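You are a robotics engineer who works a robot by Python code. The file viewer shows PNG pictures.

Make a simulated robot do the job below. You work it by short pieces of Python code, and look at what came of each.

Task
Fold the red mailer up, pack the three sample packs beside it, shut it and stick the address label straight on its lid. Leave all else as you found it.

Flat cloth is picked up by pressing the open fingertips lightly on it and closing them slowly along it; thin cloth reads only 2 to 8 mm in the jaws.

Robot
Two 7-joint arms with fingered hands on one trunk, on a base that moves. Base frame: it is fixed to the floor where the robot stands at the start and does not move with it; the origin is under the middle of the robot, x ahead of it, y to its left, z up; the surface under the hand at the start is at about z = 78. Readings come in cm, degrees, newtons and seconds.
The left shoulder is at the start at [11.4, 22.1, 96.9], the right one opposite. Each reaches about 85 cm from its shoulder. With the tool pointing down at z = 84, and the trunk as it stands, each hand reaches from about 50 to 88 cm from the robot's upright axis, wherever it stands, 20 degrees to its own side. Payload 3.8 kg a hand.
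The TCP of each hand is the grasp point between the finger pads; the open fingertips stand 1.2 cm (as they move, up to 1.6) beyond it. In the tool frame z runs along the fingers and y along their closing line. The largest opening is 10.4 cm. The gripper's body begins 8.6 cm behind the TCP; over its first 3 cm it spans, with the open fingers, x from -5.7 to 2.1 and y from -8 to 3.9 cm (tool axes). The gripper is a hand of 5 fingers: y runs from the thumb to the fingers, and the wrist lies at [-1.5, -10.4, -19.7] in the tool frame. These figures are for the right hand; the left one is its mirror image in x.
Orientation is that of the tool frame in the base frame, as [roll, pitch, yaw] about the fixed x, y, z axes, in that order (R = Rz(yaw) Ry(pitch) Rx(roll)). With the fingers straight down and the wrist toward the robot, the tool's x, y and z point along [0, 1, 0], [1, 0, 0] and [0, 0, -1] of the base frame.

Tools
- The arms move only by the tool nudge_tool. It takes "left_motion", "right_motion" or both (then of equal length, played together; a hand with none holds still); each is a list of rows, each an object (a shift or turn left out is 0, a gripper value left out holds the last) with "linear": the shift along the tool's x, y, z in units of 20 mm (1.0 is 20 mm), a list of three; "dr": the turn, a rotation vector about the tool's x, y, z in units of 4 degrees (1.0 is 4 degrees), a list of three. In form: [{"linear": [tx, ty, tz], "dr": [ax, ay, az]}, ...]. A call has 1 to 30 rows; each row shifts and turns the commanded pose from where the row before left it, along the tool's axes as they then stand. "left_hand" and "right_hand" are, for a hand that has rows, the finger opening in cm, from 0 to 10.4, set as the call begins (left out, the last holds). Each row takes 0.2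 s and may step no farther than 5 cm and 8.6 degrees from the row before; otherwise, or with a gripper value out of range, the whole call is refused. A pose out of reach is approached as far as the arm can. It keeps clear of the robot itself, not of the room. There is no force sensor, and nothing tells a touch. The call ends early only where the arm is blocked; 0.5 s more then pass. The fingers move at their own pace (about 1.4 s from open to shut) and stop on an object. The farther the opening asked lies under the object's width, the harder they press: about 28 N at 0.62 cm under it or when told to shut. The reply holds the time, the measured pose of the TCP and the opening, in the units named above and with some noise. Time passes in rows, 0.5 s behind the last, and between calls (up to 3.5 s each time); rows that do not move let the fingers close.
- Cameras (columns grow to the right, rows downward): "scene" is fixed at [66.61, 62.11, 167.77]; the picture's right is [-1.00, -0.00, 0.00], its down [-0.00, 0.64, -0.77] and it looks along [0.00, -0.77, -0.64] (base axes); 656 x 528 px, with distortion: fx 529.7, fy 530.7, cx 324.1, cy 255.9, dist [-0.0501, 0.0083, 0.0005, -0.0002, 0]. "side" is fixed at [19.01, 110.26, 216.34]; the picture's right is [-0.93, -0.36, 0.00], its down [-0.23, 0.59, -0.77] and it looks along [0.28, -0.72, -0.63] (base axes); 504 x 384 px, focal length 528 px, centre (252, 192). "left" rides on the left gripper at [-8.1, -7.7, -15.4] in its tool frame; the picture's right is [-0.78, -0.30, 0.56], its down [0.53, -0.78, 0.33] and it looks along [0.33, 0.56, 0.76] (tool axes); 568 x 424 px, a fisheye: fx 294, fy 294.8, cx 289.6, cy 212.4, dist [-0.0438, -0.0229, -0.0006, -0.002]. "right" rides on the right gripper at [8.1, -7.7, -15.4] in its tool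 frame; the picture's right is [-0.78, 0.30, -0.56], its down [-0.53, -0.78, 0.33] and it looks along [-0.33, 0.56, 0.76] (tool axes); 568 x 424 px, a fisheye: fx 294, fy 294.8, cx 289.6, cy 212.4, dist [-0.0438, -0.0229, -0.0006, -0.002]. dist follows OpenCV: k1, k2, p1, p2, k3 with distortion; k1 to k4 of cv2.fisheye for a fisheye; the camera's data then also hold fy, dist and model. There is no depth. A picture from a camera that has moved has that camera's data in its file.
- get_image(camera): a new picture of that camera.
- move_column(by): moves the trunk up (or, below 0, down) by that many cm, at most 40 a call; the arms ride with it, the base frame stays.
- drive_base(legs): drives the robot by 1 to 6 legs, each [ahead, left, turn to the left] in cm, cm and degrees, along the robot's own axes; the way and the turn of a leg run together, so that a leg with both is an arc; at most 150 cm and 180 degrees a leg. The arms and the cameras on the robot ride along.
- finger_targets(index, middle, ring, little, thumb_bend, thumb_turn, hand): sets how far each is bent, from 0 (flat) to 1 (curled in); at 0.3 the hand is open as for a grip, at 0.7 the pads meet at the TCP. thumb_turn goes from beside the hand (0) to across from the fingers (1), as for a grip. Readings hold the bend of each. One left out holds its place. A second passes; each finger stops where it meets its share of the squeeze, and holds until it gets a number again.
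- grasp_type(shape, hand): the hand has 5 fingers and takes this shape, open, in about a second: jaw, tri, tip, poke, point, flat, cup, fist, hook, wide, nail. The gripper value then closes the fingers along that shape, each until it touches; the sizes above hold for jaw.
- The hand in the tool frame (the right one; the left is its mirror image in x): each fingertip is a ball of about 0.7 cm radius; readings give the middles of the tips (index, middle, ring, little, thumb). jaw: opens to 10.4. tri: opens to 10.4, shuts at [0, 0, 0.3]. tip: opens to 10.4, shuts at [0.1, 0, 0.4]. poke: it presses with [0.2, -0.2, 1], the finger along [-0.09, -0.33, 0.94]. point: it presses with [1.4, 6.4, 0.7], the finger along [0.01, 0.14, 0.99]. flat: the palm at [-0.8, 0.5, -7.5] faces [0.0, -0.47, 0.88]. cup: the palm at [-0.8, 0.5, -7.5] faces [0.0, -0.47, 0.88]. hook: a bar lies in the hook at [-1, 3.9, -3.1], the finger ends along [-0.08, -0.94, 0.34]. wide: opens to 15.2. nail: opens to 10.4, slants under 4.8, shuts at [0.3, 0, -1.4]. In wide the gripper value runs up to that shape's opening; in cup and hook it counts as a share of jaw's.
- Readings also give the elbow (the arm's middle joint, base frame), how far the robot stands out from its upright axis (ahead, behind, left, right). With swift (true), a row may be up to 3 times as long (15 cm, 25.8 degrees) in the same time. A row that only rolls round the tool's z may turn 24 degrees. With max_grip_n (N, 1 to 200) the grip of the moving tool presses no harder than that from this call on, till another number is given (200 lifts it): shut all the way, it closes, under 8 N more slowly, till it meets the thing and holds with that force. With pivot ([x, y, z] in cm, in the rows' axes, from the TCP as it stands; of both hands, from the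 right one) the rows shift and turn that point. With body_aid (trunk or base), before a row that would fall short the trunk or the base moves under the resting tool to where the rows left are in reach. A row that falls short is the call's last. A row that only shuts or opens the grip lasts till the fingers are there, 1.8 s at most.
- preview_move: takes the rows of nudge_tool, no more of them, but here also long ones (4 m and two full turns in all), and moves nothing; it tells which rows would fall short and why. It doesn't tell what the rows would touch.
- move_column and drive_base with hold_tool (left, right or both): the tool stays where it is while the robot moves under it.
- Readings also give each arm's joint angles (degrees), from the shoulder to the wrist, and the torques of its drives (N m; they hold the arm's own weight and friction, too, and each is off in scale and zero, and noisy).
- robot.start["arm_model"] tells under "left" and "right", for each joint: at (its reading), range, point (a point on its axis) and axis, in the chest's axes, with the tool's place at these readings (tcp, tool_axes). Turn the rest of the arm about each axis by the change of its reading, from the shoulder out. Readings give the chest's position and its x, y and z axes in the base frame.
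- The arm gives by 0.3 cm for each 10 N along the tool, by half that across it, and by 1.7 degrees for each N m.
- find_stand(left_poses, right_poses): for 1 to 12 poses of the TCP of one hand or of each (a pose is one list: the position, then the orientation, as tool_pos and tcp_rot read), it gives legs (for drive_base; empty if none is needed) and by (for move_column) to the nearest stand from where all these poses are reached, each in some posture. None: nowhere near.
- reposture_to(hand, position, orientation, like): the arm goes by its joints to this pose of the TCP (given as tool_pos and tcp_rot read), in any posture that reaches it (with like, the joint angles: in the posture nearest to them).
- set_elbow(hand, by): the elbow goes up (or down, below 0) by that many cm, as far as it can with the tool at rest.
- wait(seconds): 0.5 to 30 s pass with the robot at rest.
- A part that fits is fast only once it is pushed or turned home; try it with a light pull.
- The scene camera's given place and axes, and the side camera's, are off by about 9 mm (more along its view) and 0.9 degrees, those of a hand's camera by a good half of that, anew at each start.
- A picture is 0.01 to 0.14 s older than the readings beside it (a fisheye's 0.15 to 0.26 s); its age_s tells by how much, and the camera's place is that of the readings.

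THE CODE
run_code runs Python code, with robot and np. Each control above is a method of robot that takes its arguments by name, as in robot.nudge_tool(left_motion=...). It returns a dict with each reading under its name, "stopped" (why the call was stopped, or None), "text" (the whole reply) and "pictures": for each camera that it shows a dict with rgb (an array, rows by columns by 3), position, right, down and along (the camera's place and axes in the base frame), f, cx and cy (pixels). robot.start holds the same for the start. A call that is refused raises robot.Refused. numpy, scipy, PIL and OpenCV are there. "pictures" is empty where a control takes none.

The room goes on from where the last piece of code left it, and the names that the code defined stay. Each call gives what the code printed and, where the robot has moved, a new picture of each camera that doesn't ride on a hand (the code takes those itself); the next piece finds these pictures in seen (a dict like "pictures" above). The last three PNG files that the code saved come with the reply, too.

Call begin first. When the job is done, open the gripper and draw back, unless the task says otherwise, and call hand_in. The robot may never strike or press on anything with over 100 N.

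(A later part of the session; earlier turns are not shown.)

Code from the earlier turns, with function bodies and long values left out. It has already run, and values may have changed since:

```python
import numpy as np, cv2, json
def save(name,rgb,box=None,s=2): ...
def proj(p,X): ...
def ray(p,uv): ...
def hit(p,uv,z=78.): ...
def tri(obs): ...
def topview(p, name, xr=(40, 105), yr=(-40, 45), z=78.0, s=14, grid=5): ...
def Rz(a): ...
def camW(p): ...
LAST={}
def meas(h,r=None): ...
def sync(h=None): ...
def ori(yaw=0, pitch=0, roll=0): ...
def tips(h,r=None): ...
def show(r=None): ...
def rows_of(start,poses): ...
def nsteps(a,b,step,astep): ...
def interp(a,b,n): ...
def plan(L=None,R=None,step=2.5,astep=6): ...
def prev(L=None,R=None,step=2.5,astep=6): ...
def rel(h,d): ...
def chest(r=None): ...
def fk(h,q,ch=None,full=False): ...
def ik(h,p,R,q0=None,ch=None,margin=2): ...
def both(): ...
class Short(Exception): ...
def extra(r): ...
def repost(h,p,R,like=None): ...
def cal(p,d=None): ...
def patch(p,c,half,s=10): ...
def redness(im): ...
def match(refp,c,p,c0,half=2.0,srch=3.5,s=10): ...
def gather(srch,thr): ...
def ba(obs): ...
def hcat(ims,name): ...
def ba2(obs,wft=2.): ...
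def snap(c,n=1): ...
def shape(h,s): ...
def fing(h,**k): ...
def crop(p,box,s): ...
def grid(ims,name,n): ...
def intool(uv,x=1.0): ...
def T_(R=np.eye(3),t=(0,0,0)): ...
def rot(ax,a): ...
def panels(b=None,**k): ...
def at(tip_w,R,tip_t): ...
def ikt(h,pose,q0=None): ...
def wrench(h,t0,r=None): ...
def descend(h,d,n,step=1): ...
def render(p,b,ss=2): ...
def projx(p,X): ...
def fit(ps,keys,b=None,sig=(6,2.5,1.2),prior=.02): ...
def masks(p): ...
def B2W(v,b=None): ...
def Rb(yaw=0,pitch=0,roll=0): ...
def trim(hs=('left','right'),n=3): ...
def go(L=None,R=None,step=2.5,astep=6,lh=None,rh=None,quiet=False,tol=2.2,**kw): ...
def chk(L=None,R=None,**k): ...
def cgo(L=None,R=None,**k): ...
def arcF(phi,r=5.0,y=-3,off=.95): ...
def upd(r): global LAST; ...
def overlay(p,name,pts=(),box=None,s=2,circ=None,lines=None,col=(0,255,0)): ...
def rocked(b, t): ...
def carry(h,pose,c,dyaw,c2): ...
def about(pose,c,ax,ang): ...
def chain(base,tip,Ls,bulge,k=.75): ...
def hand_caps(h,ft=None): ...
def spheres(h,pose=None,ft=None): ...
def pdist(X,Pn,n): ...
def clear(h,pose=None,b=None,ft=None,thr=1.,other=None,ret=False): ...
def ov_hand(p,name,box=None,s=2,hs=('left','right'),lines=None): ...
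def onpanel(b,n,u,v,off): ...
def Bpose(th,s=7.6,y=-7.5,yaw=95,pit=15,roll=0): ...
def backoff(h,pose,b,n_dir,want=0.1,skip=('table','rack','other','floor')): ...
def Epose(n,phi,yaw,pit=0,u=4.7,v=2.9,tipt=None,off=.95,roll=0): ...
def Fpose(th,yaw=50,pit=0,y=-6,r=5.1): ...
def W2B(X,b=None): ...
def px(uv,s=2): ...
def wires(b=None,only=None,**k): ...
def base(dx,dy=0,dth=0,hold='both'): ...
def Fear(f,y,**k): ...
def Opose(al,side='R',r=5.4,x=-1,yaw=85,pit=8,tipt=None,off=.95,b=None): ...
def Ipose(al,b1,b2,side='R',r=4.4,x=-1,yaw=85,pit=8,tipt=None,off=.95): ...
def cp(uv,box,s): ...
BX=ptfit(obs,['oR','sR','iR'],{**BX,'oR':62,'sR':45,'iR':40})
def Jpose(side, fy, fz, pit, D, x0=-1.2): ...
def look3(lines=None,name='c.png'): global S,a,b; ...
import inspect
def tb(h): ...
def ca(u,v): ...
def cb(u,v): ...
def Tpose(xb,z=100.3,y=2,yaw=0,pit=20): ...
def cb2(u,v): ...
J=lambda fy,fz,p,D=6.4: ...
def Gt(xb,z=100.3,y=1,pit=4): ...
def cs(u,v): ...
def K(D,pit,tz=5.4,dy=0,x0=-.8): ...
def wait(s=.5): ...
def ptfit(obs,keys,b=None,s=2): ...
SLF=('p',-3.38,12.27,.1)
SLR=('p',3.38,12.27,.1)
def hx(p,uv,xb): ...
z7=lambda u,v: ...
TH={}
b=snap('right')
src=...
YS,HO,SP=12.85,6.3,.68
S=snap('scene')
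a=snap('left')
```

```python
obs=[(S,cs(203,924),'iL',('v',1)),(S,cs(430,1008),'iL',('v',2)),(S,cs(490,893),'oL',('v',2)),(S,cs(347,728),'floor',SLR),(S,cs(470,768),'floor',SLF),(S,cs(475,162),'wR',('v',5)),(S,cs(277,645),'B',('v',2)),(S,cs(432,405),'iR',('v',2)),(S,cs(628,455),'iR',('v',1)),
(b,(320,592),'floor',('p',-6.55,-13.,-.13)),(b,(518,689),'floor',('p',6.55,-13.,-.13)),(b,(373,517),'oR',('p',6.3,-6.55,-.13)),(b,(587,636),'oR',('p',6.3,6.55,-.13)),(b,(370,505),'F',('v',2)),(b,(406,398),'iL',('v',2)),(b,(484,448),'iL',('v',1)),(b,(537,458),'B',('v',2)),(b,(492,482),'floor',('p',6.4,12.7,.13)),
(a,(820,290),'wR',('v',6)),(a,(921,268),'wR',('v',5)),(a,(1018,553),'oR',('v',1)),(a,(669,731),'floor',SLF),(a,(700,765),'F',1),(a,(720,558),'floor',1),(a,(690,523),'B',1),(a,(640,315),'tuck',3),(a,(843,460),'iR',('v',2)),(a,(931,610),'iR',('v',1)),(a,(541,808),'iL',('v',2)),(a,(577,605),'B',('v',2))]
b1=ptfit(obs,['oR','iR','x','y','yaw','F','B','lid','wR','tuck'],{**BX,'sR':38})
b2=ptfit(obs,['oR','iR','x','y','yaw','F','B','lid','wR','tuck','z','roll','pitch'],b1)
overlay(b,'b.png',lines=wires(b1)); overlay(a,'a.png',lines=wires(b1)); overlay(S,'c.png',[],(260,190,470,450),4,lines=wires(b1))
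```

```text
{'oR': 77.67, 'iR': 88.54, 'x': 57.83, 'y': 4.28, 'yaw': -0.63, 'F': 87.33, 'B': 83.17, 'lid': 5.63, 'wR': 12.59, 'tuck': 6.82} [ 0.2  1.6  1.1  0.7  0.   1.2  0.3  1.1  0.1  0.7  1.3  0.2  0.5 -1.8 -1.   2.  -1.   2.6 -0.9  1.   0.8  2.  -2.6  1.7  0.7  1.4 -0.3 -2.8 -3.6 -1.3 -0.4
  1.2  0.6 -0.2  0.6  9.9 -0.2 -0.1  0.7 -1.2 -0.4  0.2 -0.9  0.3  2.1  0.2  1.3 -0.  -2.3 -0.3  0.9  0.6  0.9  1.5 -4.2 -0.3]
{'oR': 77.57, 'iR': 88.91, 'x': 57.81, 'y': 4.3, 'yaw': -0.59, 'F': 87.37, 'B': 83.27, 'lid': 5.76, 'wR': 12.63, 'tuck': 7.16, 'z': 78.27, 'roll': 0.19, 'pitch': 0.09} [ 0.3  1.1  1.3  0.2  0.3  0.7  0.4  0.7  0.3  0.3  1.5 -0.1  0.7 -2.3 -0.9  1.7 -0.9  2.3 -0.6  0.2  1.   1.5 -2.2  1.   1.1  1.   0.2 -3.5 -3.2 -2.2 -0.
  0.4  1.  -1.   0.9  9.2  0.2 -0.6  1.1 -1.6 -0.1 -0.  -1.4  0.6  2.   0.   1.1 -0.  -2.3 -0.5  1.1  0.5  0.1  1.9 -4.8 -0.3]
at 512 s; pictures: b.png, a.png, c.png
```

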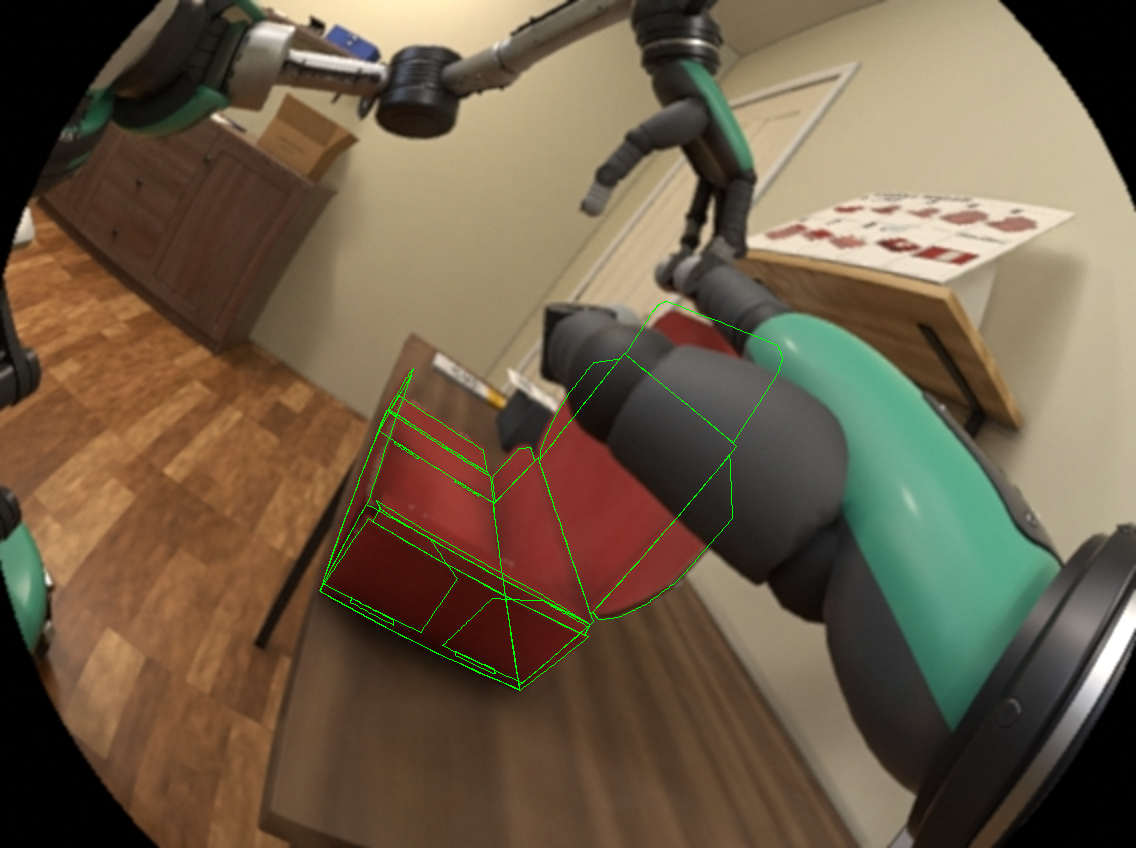

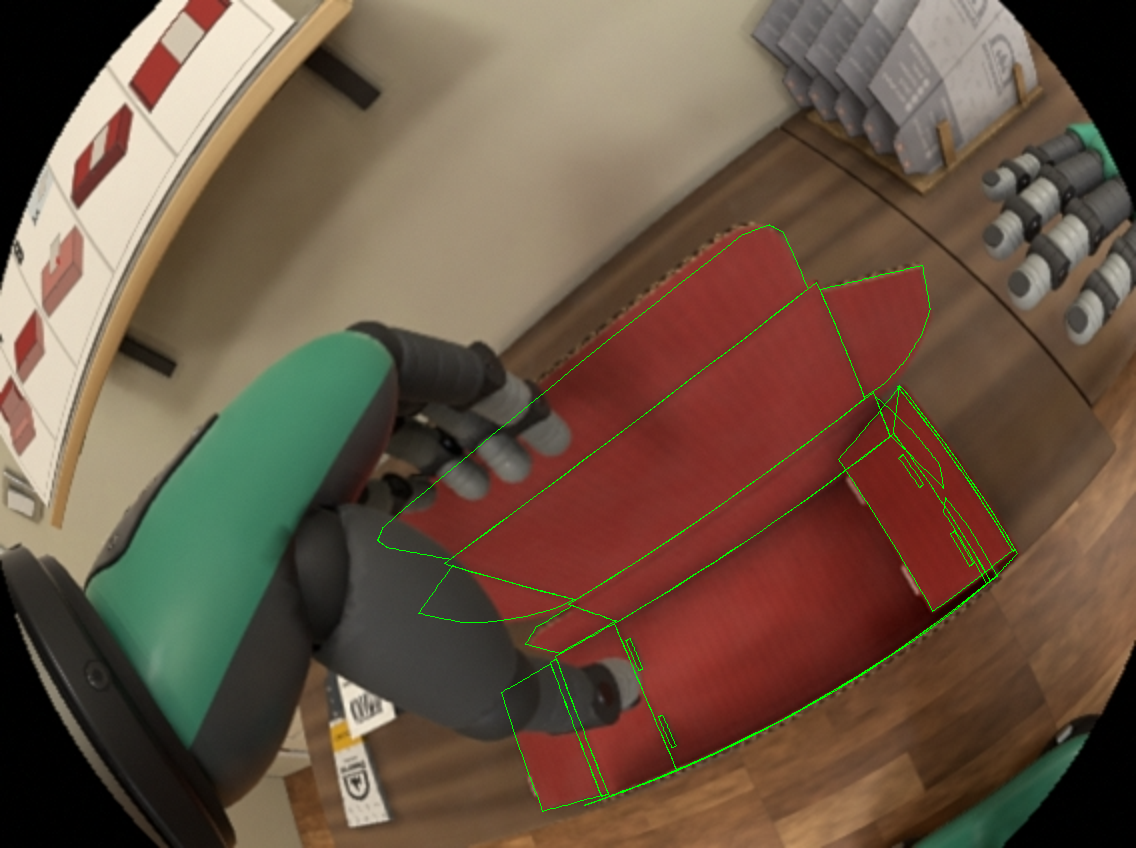

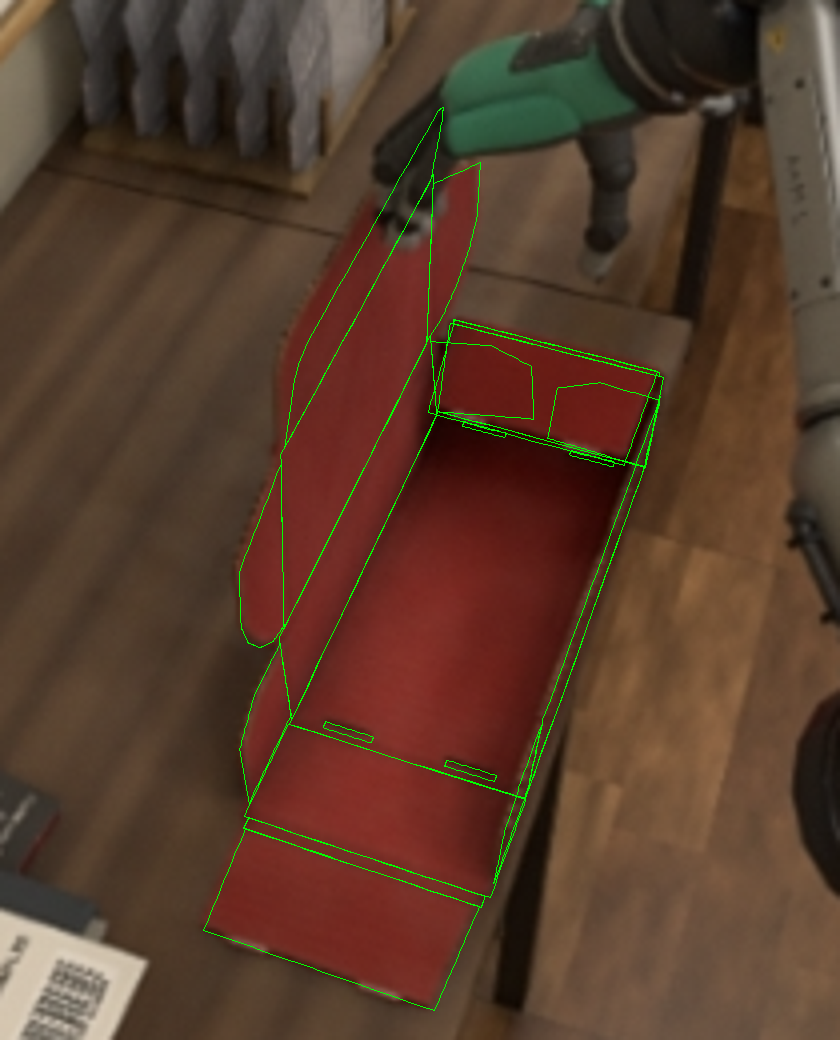

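```python
BX.update(b1); BX.update(tuck=0)
TT=np.array(TH[.9][4])
def Hpose(dz,dy=0,x0=-1.0,pit=38,side='R'):
    s=1 if side=='L' else -1
    return at(B2W([x0-1.97,s*(YS+.89-dy),78.13+2.25+dz]),Rb(-90*s,pit),TT*[-s,1,1])
fing('right',thumb_bend=.9)
Lp=[(B2W([-3,6,103]),Rb(-40,0)),(B2W([-2.5,8.5,96]),Rb(-89,0))]
for p in Lp: print(clear('left',p))
go(L=Lp,quiet=True); shape('left','wide'); wait(.6)
print(clear('left',(B2W([-.8,8.5,78.6]),Rb(-89,0))))
go(L=[(B2W([-.8,8.5,86]),Rb(-89,0)),(B2W([-.8,8.5,78.6]),Rb(-89,0))],step=2,quiet=True)
go(L=(B2W([-.8,8.5,76.4]),Rb(-89,0)),step=.5)
for p in [Hpose(1.8,-3),Hpose(1.8,0),Hpose(0,0)]: print(clear('right',p,{**BX,'oR':90}))
cgo(R=[Hpose(1.8,-3)],step=2,quiet=True)
go(R=Hpose(1.8,.1),step=.5)
look3(False)
```

```text
{}
{}
{'floor': (0.9, 'mid3')}
left [57.19 12.82 77.46]  err [0.07 0.03 1.06] ang 1.0 gap 15.2 q [92.5, 42.7, -62.3, 83.5, 104.1, -79.0, -53.4]
right [ 55.49 -18.67  91.96]  err [-0.16 -0.06 -0.04] ang 0.2 gap 6.07 q [89.3, 58.4, -55.1, 78.8, 153.7, -76.1, -74.7]
{}
{'eFR': (0.7, 'th3'), 'oR': (0.3, 'th3'), 'sR': (0.6, 'th3')}
{'eFR': (0.7, 'th3'), 'oR': (0.0, 'mid1'), 'sR': (-0.5, 'mid1'), 'iR': (-0.5, 'mid1')}
left [57.11 12.7  77.41]  err [-0.02 -0.08  1.01] ang 1.3 gap 15.2 q [92.5, 42.9, -62.1, 83.6, 104.3, -78.9, -53.6]
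right [ 56.56 -10.18  79.46]  err [-0.12 -0.08  0.04] ang 0.2 gap 6.72 q [78.3, 47.0, -53.9, 80.2, 137.5, -67.5, -77.0]
at 527 s; pictures: scene, side, a.png, b.png, c.png
```

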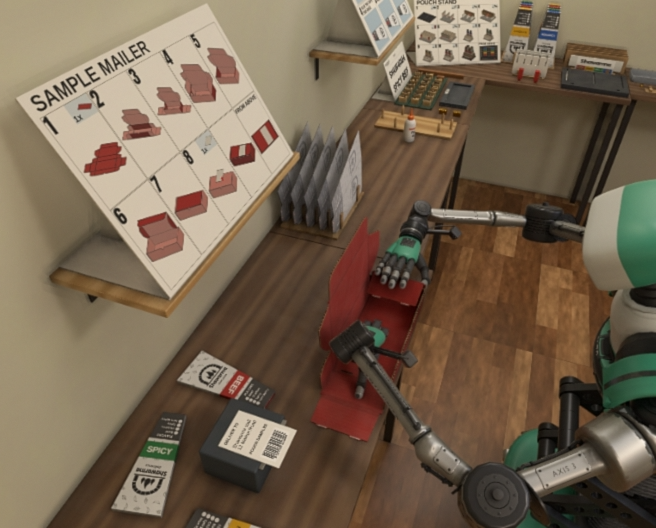

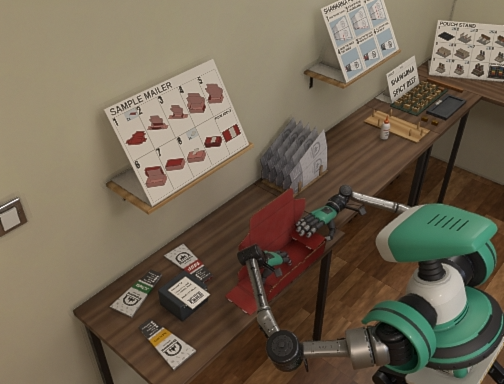

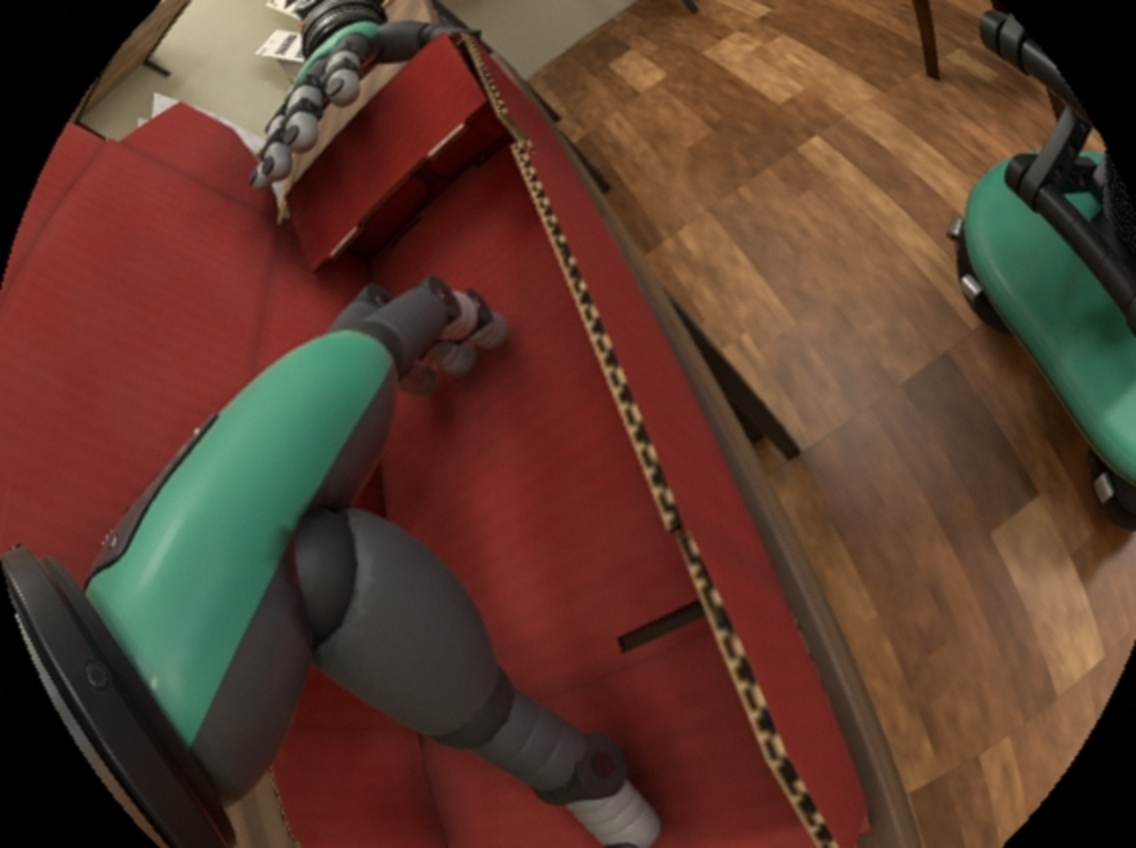

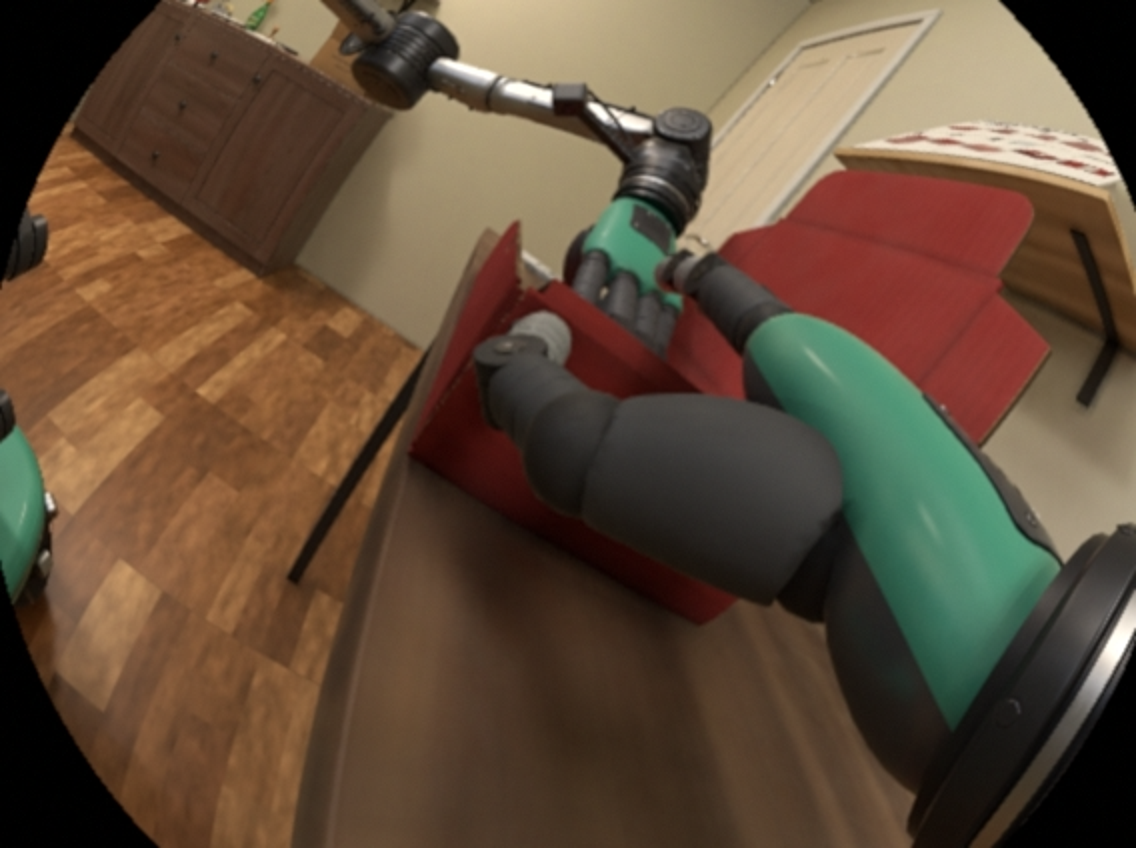

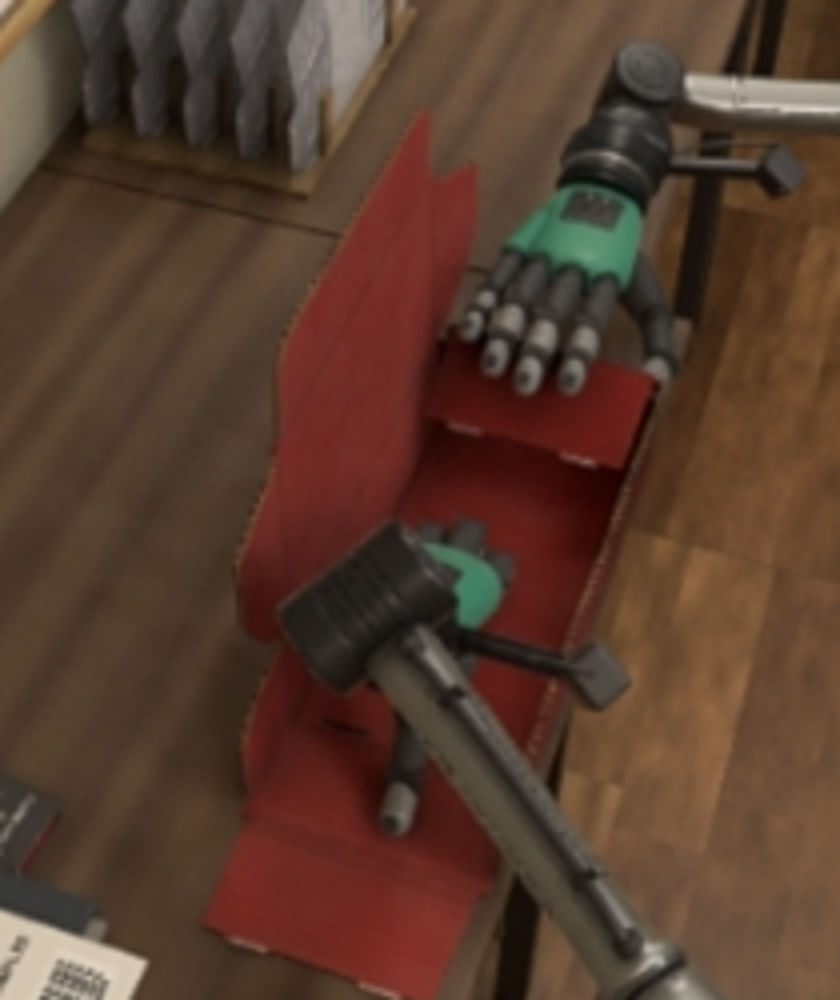

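```python
wait(); print(LAST['right_bend'],LAST['right_fingertips']); print(tb('right'))
save('b.png',b['rgb'],(190,90,370,250),6)
```

```text
[0.0, 0.0, 0.0, 0.0, 1.0, 0.29] [[1.2, 9.58, -2.53], [-1.08, 10.69, -2.0], [-3.15, 9.71, -2.33], [-5.46, 7.67, -3.8], [3.84, 3.5, -4.08]]
[[ -2.37  -8.48  87.33]
 [ -0.1   -7.27  87.6 ]
 [  1.98  -8.23  87.25]
 [  4.3  -10.73  87.16]
 [ -4.98 -14.25  84.81]]
at 528 s; pictures: scene, side, b.png
```

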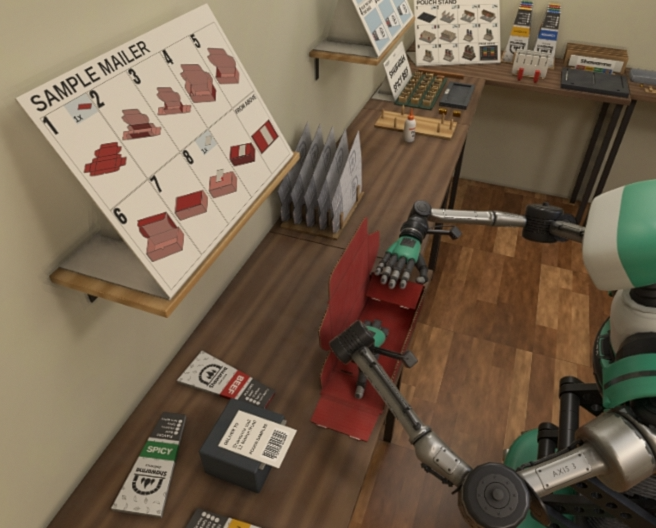

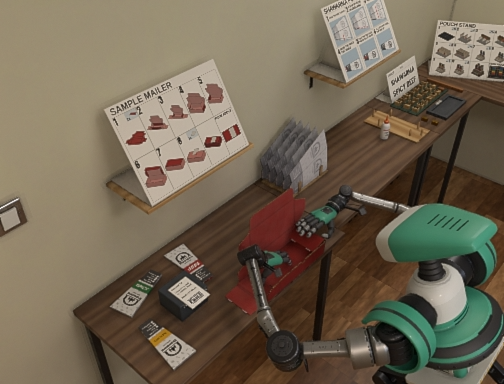

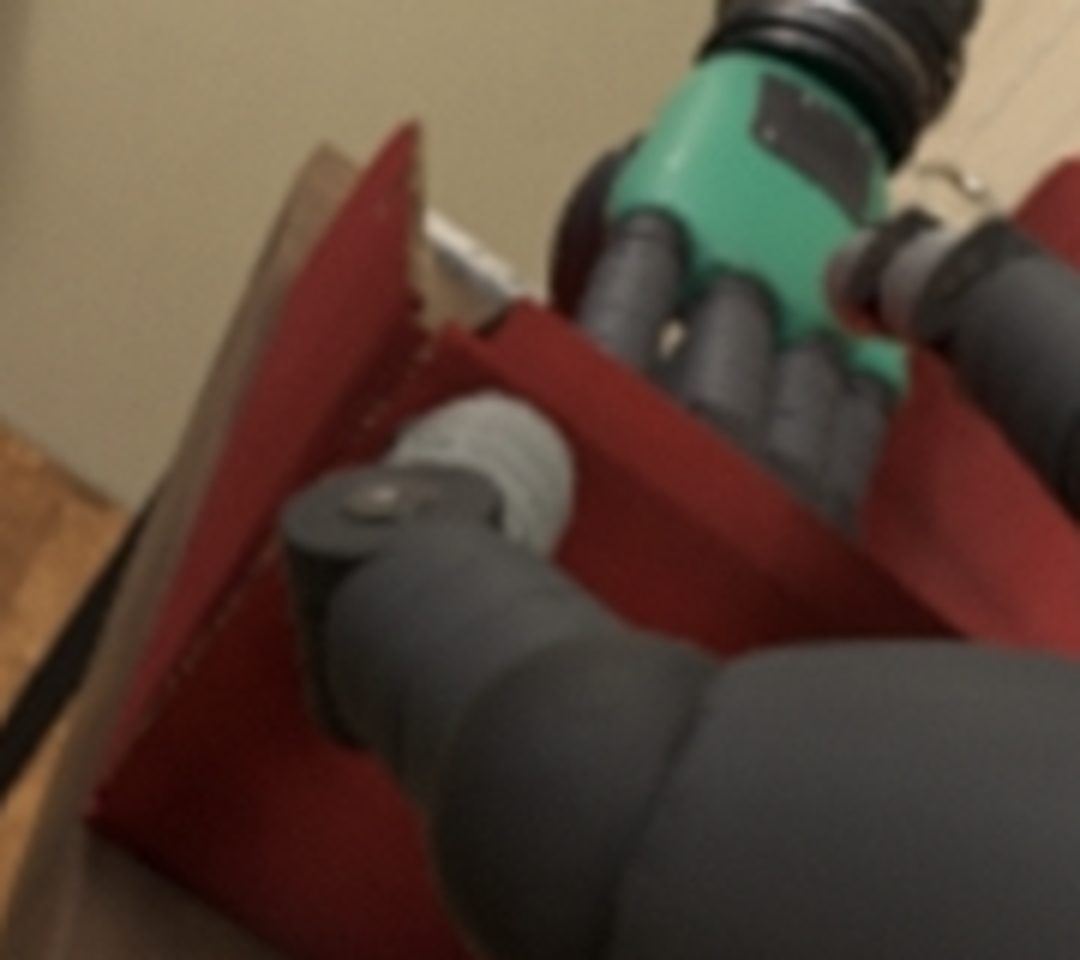

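```python
go(R=Hpose(1.6,.65),step=.25,quiet=True); print(tb('right')[4])
b=snap('right'); im0=crop(b['rgb'],(190,90,370,250),4) if False else None
save('b.png',b['rgb'],(190,90,370,250),6)
descend('right',[0,0,-.35],5,step=.35)
a=snap('left'); save('a.png',a['rgb'],(0,0,300,170),4)
b=snap('right'); save('c.png',b['rgb'],(190,90,370,250),6)
```

```text
[ -4.79 -13.99  84.92]
[56.68 -9.55 78.87] err [-0.07 -0.17  0.34] rot [ 0.4  -0.    0.43] F [-1.9 -0.1  3.9] tipz [87.14 87.42 87.07 86.95 84.89] dtip [0.   0.   0.   0.   0.17]
[56.68 -9.55 78.52] err [-0.23 -0.04  0.62] rot [0.7  0.09 0.33] F [-3.1 -0.4  7.7] tipz [87.11 87.38 87.02 86.89 84.97] dtip [0.   0.   0.   0.   0.26]
[56.68 -9.55 78.17] err [-0.29  0.08  0.8 ] rot [0.9  0.29 0.53] F [-4.   0.9 10.7] tipz [86.96 87.23 86.86 86.72 84.91] dtip [0.   0.   0.   0.   0.36]
[56.68 -9.55 77.82] err [-0.3   0.03  1.07] rot [1.   0.29 0.53] F [-5.6  2.4 13.8] tipz [86.89 87.17 86.79 86.64 84.83] dtip [0.   0.   0.   0.   0.36]
[56.68 -9.55 77.47] err [-0.32  0.    1.3 ] rot [1.2  0.39 0.53] F [-7.9  0.9 18.5] tipz [86.79 87.07 86.69 86.52 84.82] dtip [0.   0.   0.   0.   0.42]
at 531 s; pictures: scene, side, b.png, a.png, c.png
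```

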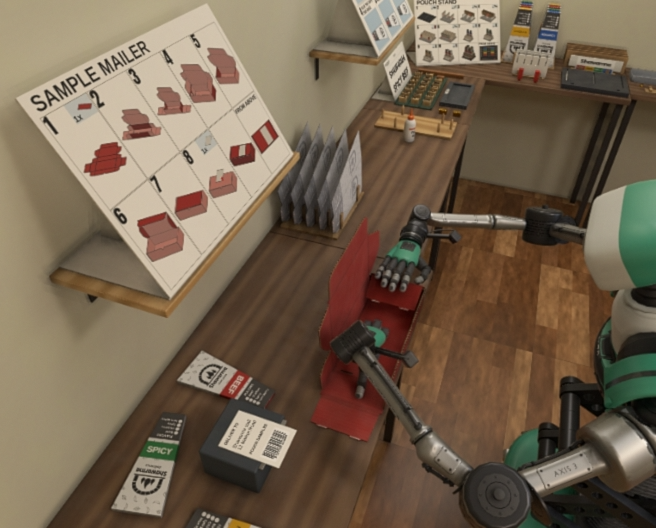

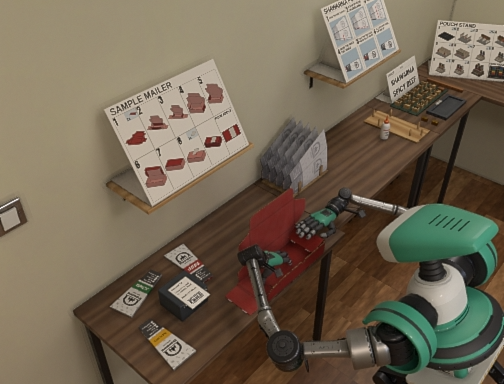

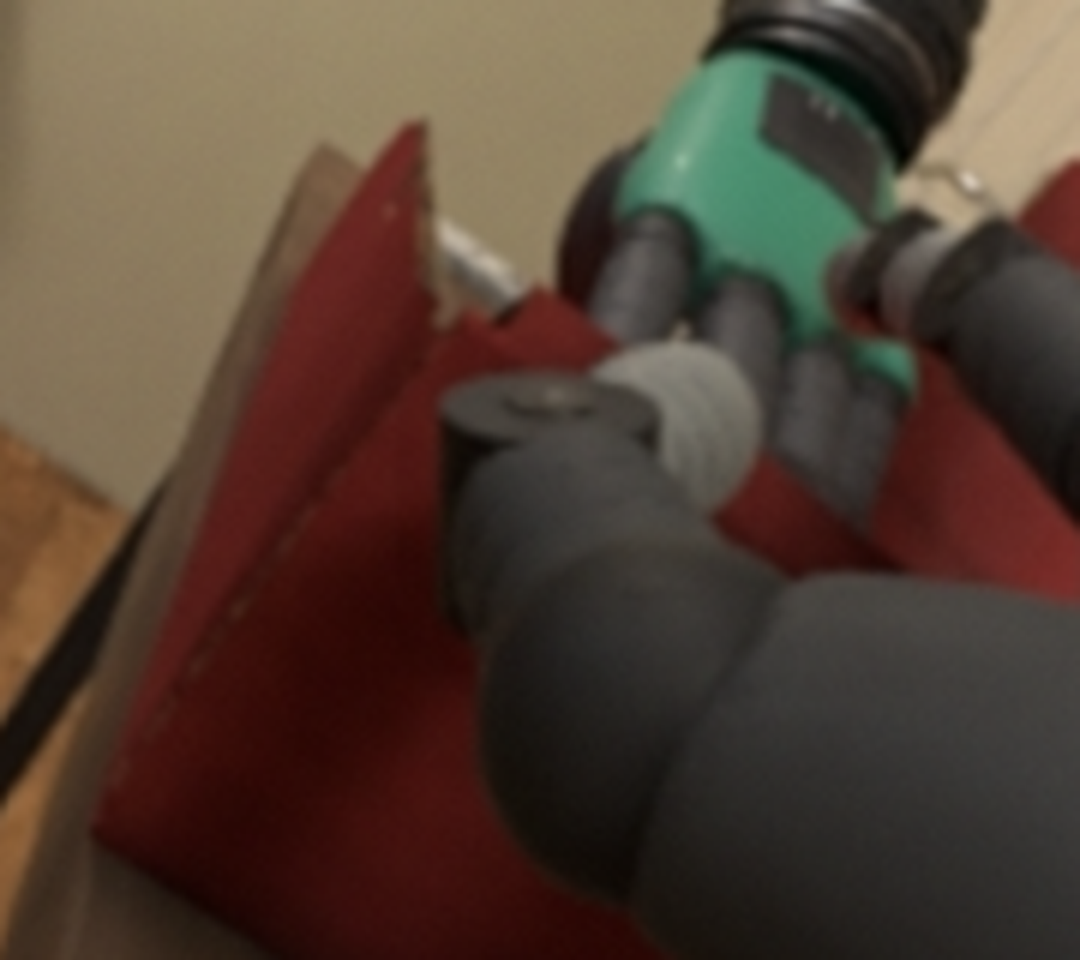

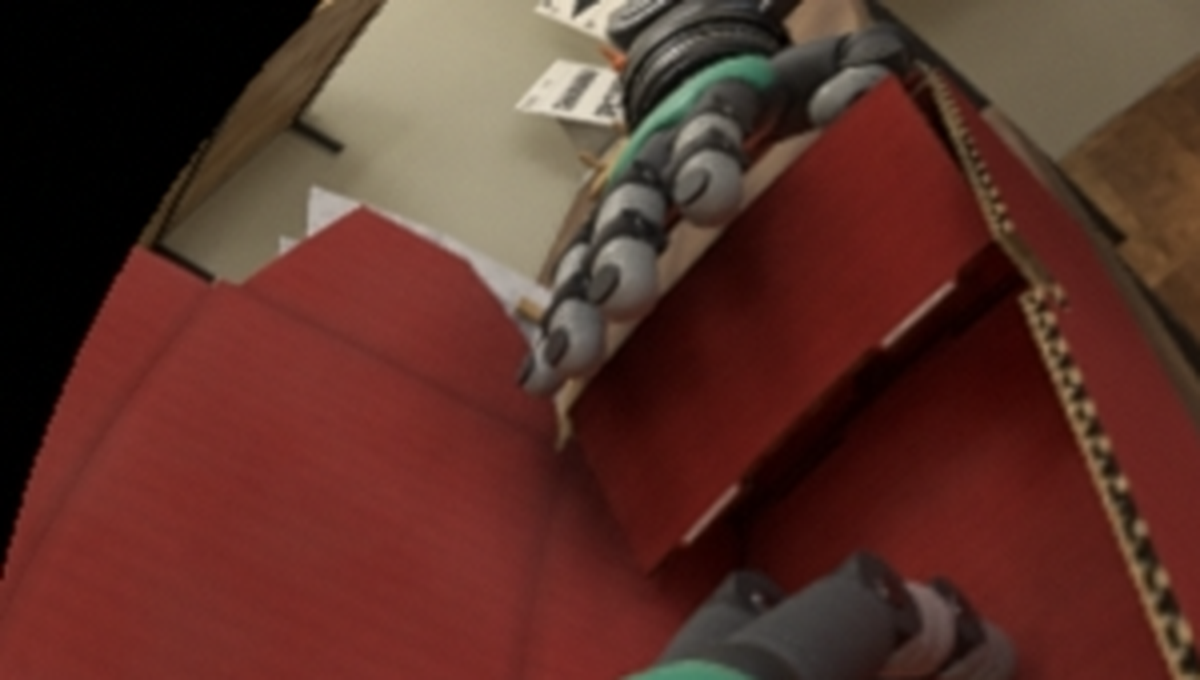

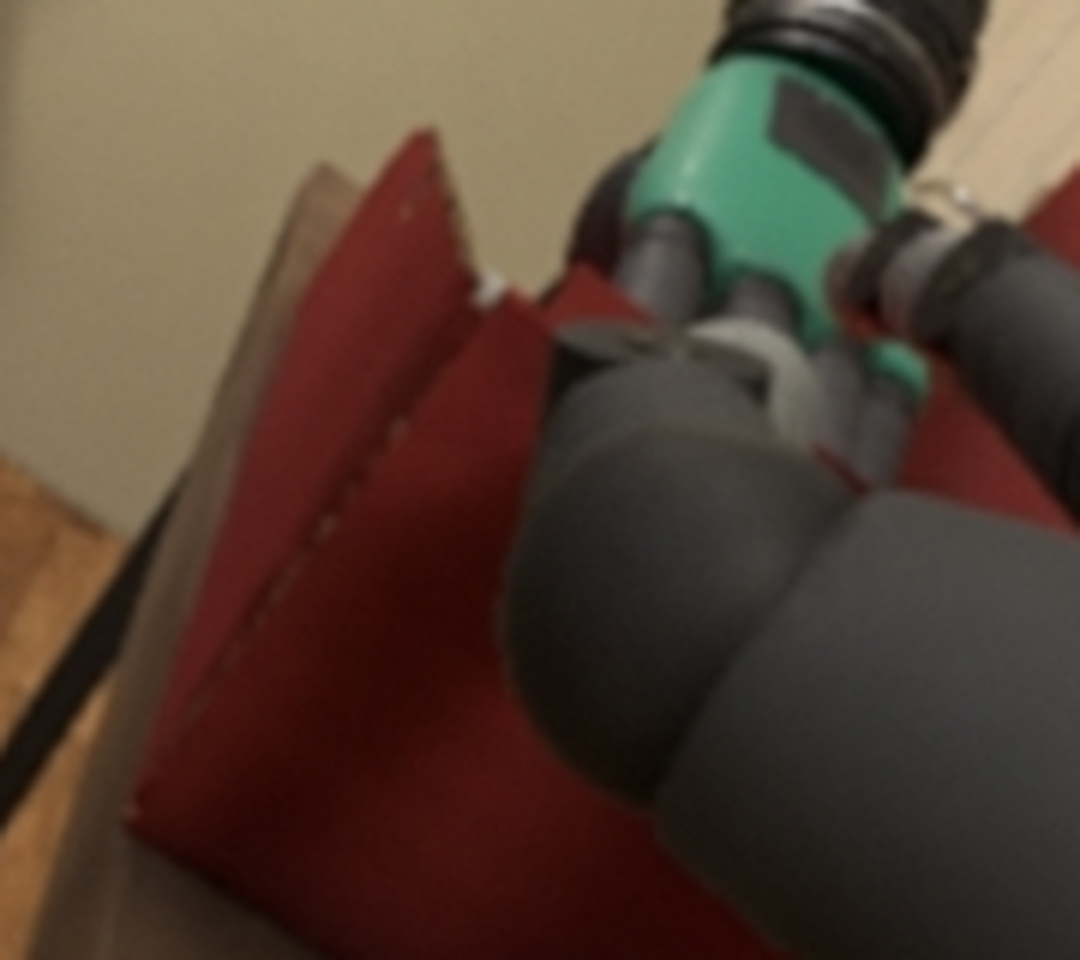

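```python
go(R=Hpose(2.0,.3),step=.6,quiet=True)
go(R=Hpose(2.6,-3),step=1,quiet=True)
fing('right',thumb_bend=.6,thumb_turn=1); wait(1); print(LAST['right_bend'],LAST['right_fingertips'][4])
fing('right',thumb_bend=.86,thumb_turn=1); wait(1); print(LAST['right_bend'],LAST['right_fingertips'][4])
wait(1); print(LAST['right_bend'],LAST['right_fingertips'][4])
print(tb('right'))
b=snap('right'); overlay(b,'b.png')
```

```text
[0.0, 0.0, 0.0, 0.0, 0.39, 0.34] [6.51, -1.86, -1.7]
[0.0, 0.0, 0.0, 0.0, 0.92, 0.31] [5.15, 2.37, -2.94]
[0.0, 0.0, 0.0, 0.0, 0.91, 0.32] [4.99, 2.28, -2.87]
[[ -2.26 -11.51  88.06]
 [  0.02 -10.3   88.33]
 [  2.09 -11.27  87.99]
 [  4.41 -13.78  87.9 ]
 [ -6.03 -17.48  83.83]]
at 540 s; pictures: scene, side, b.png
```

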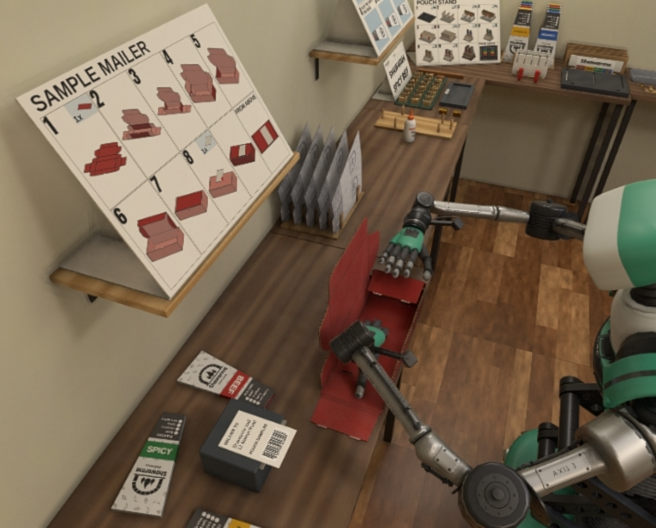

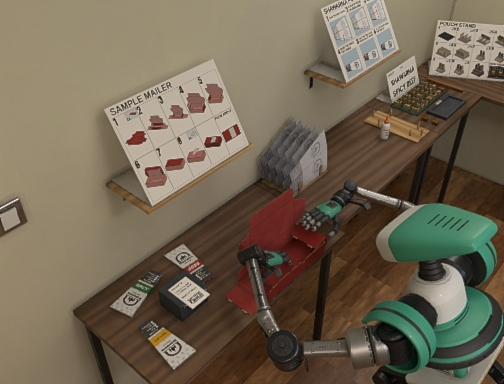

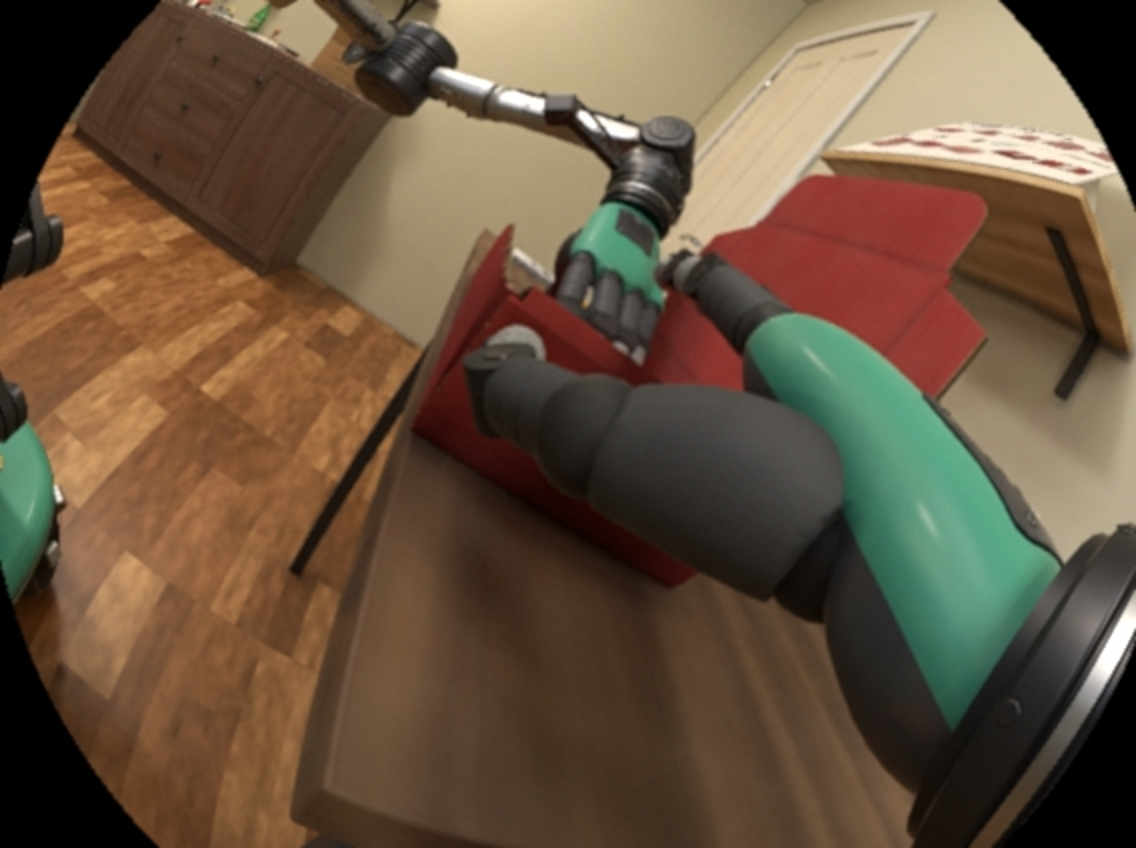

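```python
go(R=Hpose(11,-5),step=2,quiet=True)
print(robot.finger_targets(hand='right',thumb_turn=1)['text'][-900:])
shape('right','jaw'); wait(1); print(LAST['right_bend'],LAST['right_fingertips'][4])
fing('right',index=0,middle=0,ring=0,little=0,thumb_bend=.7,thumb_turn=1); wait(1); print(LAST['right_bend'],LAST['right_fingertips'])
fing('right',thumb_bend=.85,thumb_turn=1); wait(1); print(LAST['right_bend'],LAST['right_fingertips'][4])
wait(2); print(LAST['right_bend'],LAST['right_fingertips'][4])
```

```text
, -3.7], [0.05, -8.36, -1.62]]
left_joint angles: [92.4, 42.9, -62.1, 83.7, 104.4, -78.7, -53.5]
left_joint torques: [7.6, 0.97, 1.09, 0.51, -1.21, -0.77, -0.21]
left_elbow: [42.56, 26.87, 90.43]
right_tool_pos: [47.75, -34.05, 88.51]
right_tcp_rot: [142.0, 0.0, 159.1]
right_finger_gap: 6.76
right_shape: fingers
right_bend: [0.0, 0.0, 0.0, 0.0, 0.95, 0.3]
right_fingertips: [[1.2, 9.58, -2.53], [-1.08, 10.69, -2.0], [-3.15, 9.71, -2.33], [-5.46, 7.67, -3.8], [4.88, 2.34, -2.64]]
right_joint angles: [86.2, 51.3, -50.3, 78.9, 140.0, -75.6, -69.5]
right_joint torques: [11.56, 2.26, 5.84, 3.54, 1.27, 0.59, -0.08]
right_elbow: [10.38, -50.29, 89.83]
trunk travel left (down, up): [-7.5, 38.1]
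robot x, y, heading: [-2.81, 1.09, -20.6]
stands out: [66.7, 35.7, 47.8, 50.9]
chest position: [4.11, -1.59, 98.37]
chest axes: [[0.871, -0.3261, -0.3674], [0.3508, 0.9365, 0.0003], [0.344, -0.1291, 0.93]]
[0.3, 0.3, 0.3, 0.3, 0.34, 0.97] [0.05, -5.99, 0.21]
[0.0, 0.0, 0.0, 0.07, 0.32, 1.0] [[1.14, 9.66, -2.48], [-1.05, 10.67, -2.03], [-3.4, 9.78, -2.4], [-5.15, 7.13, -2.99], [-0.16, -1.69, 0.49]]
[0.0, 0.0, 0.0, 0.0, 0.95, 0.79] [0.94, 1.71, -1.1]
[0.0, 0.0, 0.0, 0.0, 0.94, 0.62] [2.53, 1.04, -0.69]
at 551 s; pictures: scene, side
```

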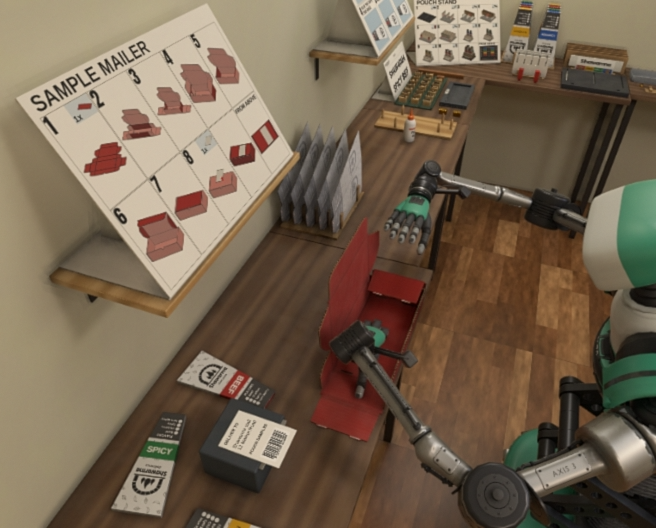

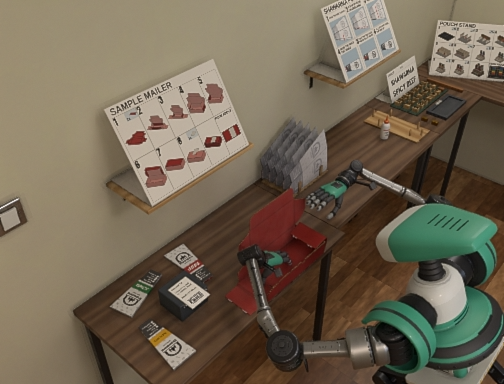

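```python
shape('right','flat'); wait(1.5); print(LAST['right_bend'],LAST['right_fingertips'])
wait(1); print(LAST['right_bend'],LAST['right_fingertips'])
look3(False); overlay(S,'c.png',[],(330,180,470,320),6)
```

```text
[0.0, 0.0, 0.0, 0.0, 0.7, 0.0] [[1.14, 9.66, -2.48], [-1.05, 10.67, -2.03], [-3.4, 9.78, -2.4], [-5.45, 7.79, -3.93], [3.98, 5.6, -4.71]]
[0.0, 0.0, 0.0, 0.0, 0.7, 0.0] [[1.14, 9.66, -2.48], [-1.05, 10.67, -2.03], [-3.4, 9.78, -2.4], [-5.45, 7.79, -3.93], [3.98, 5.6, -4.71]]
at 554 s; pictures: scene, side, a.png, b.png, c.png
```

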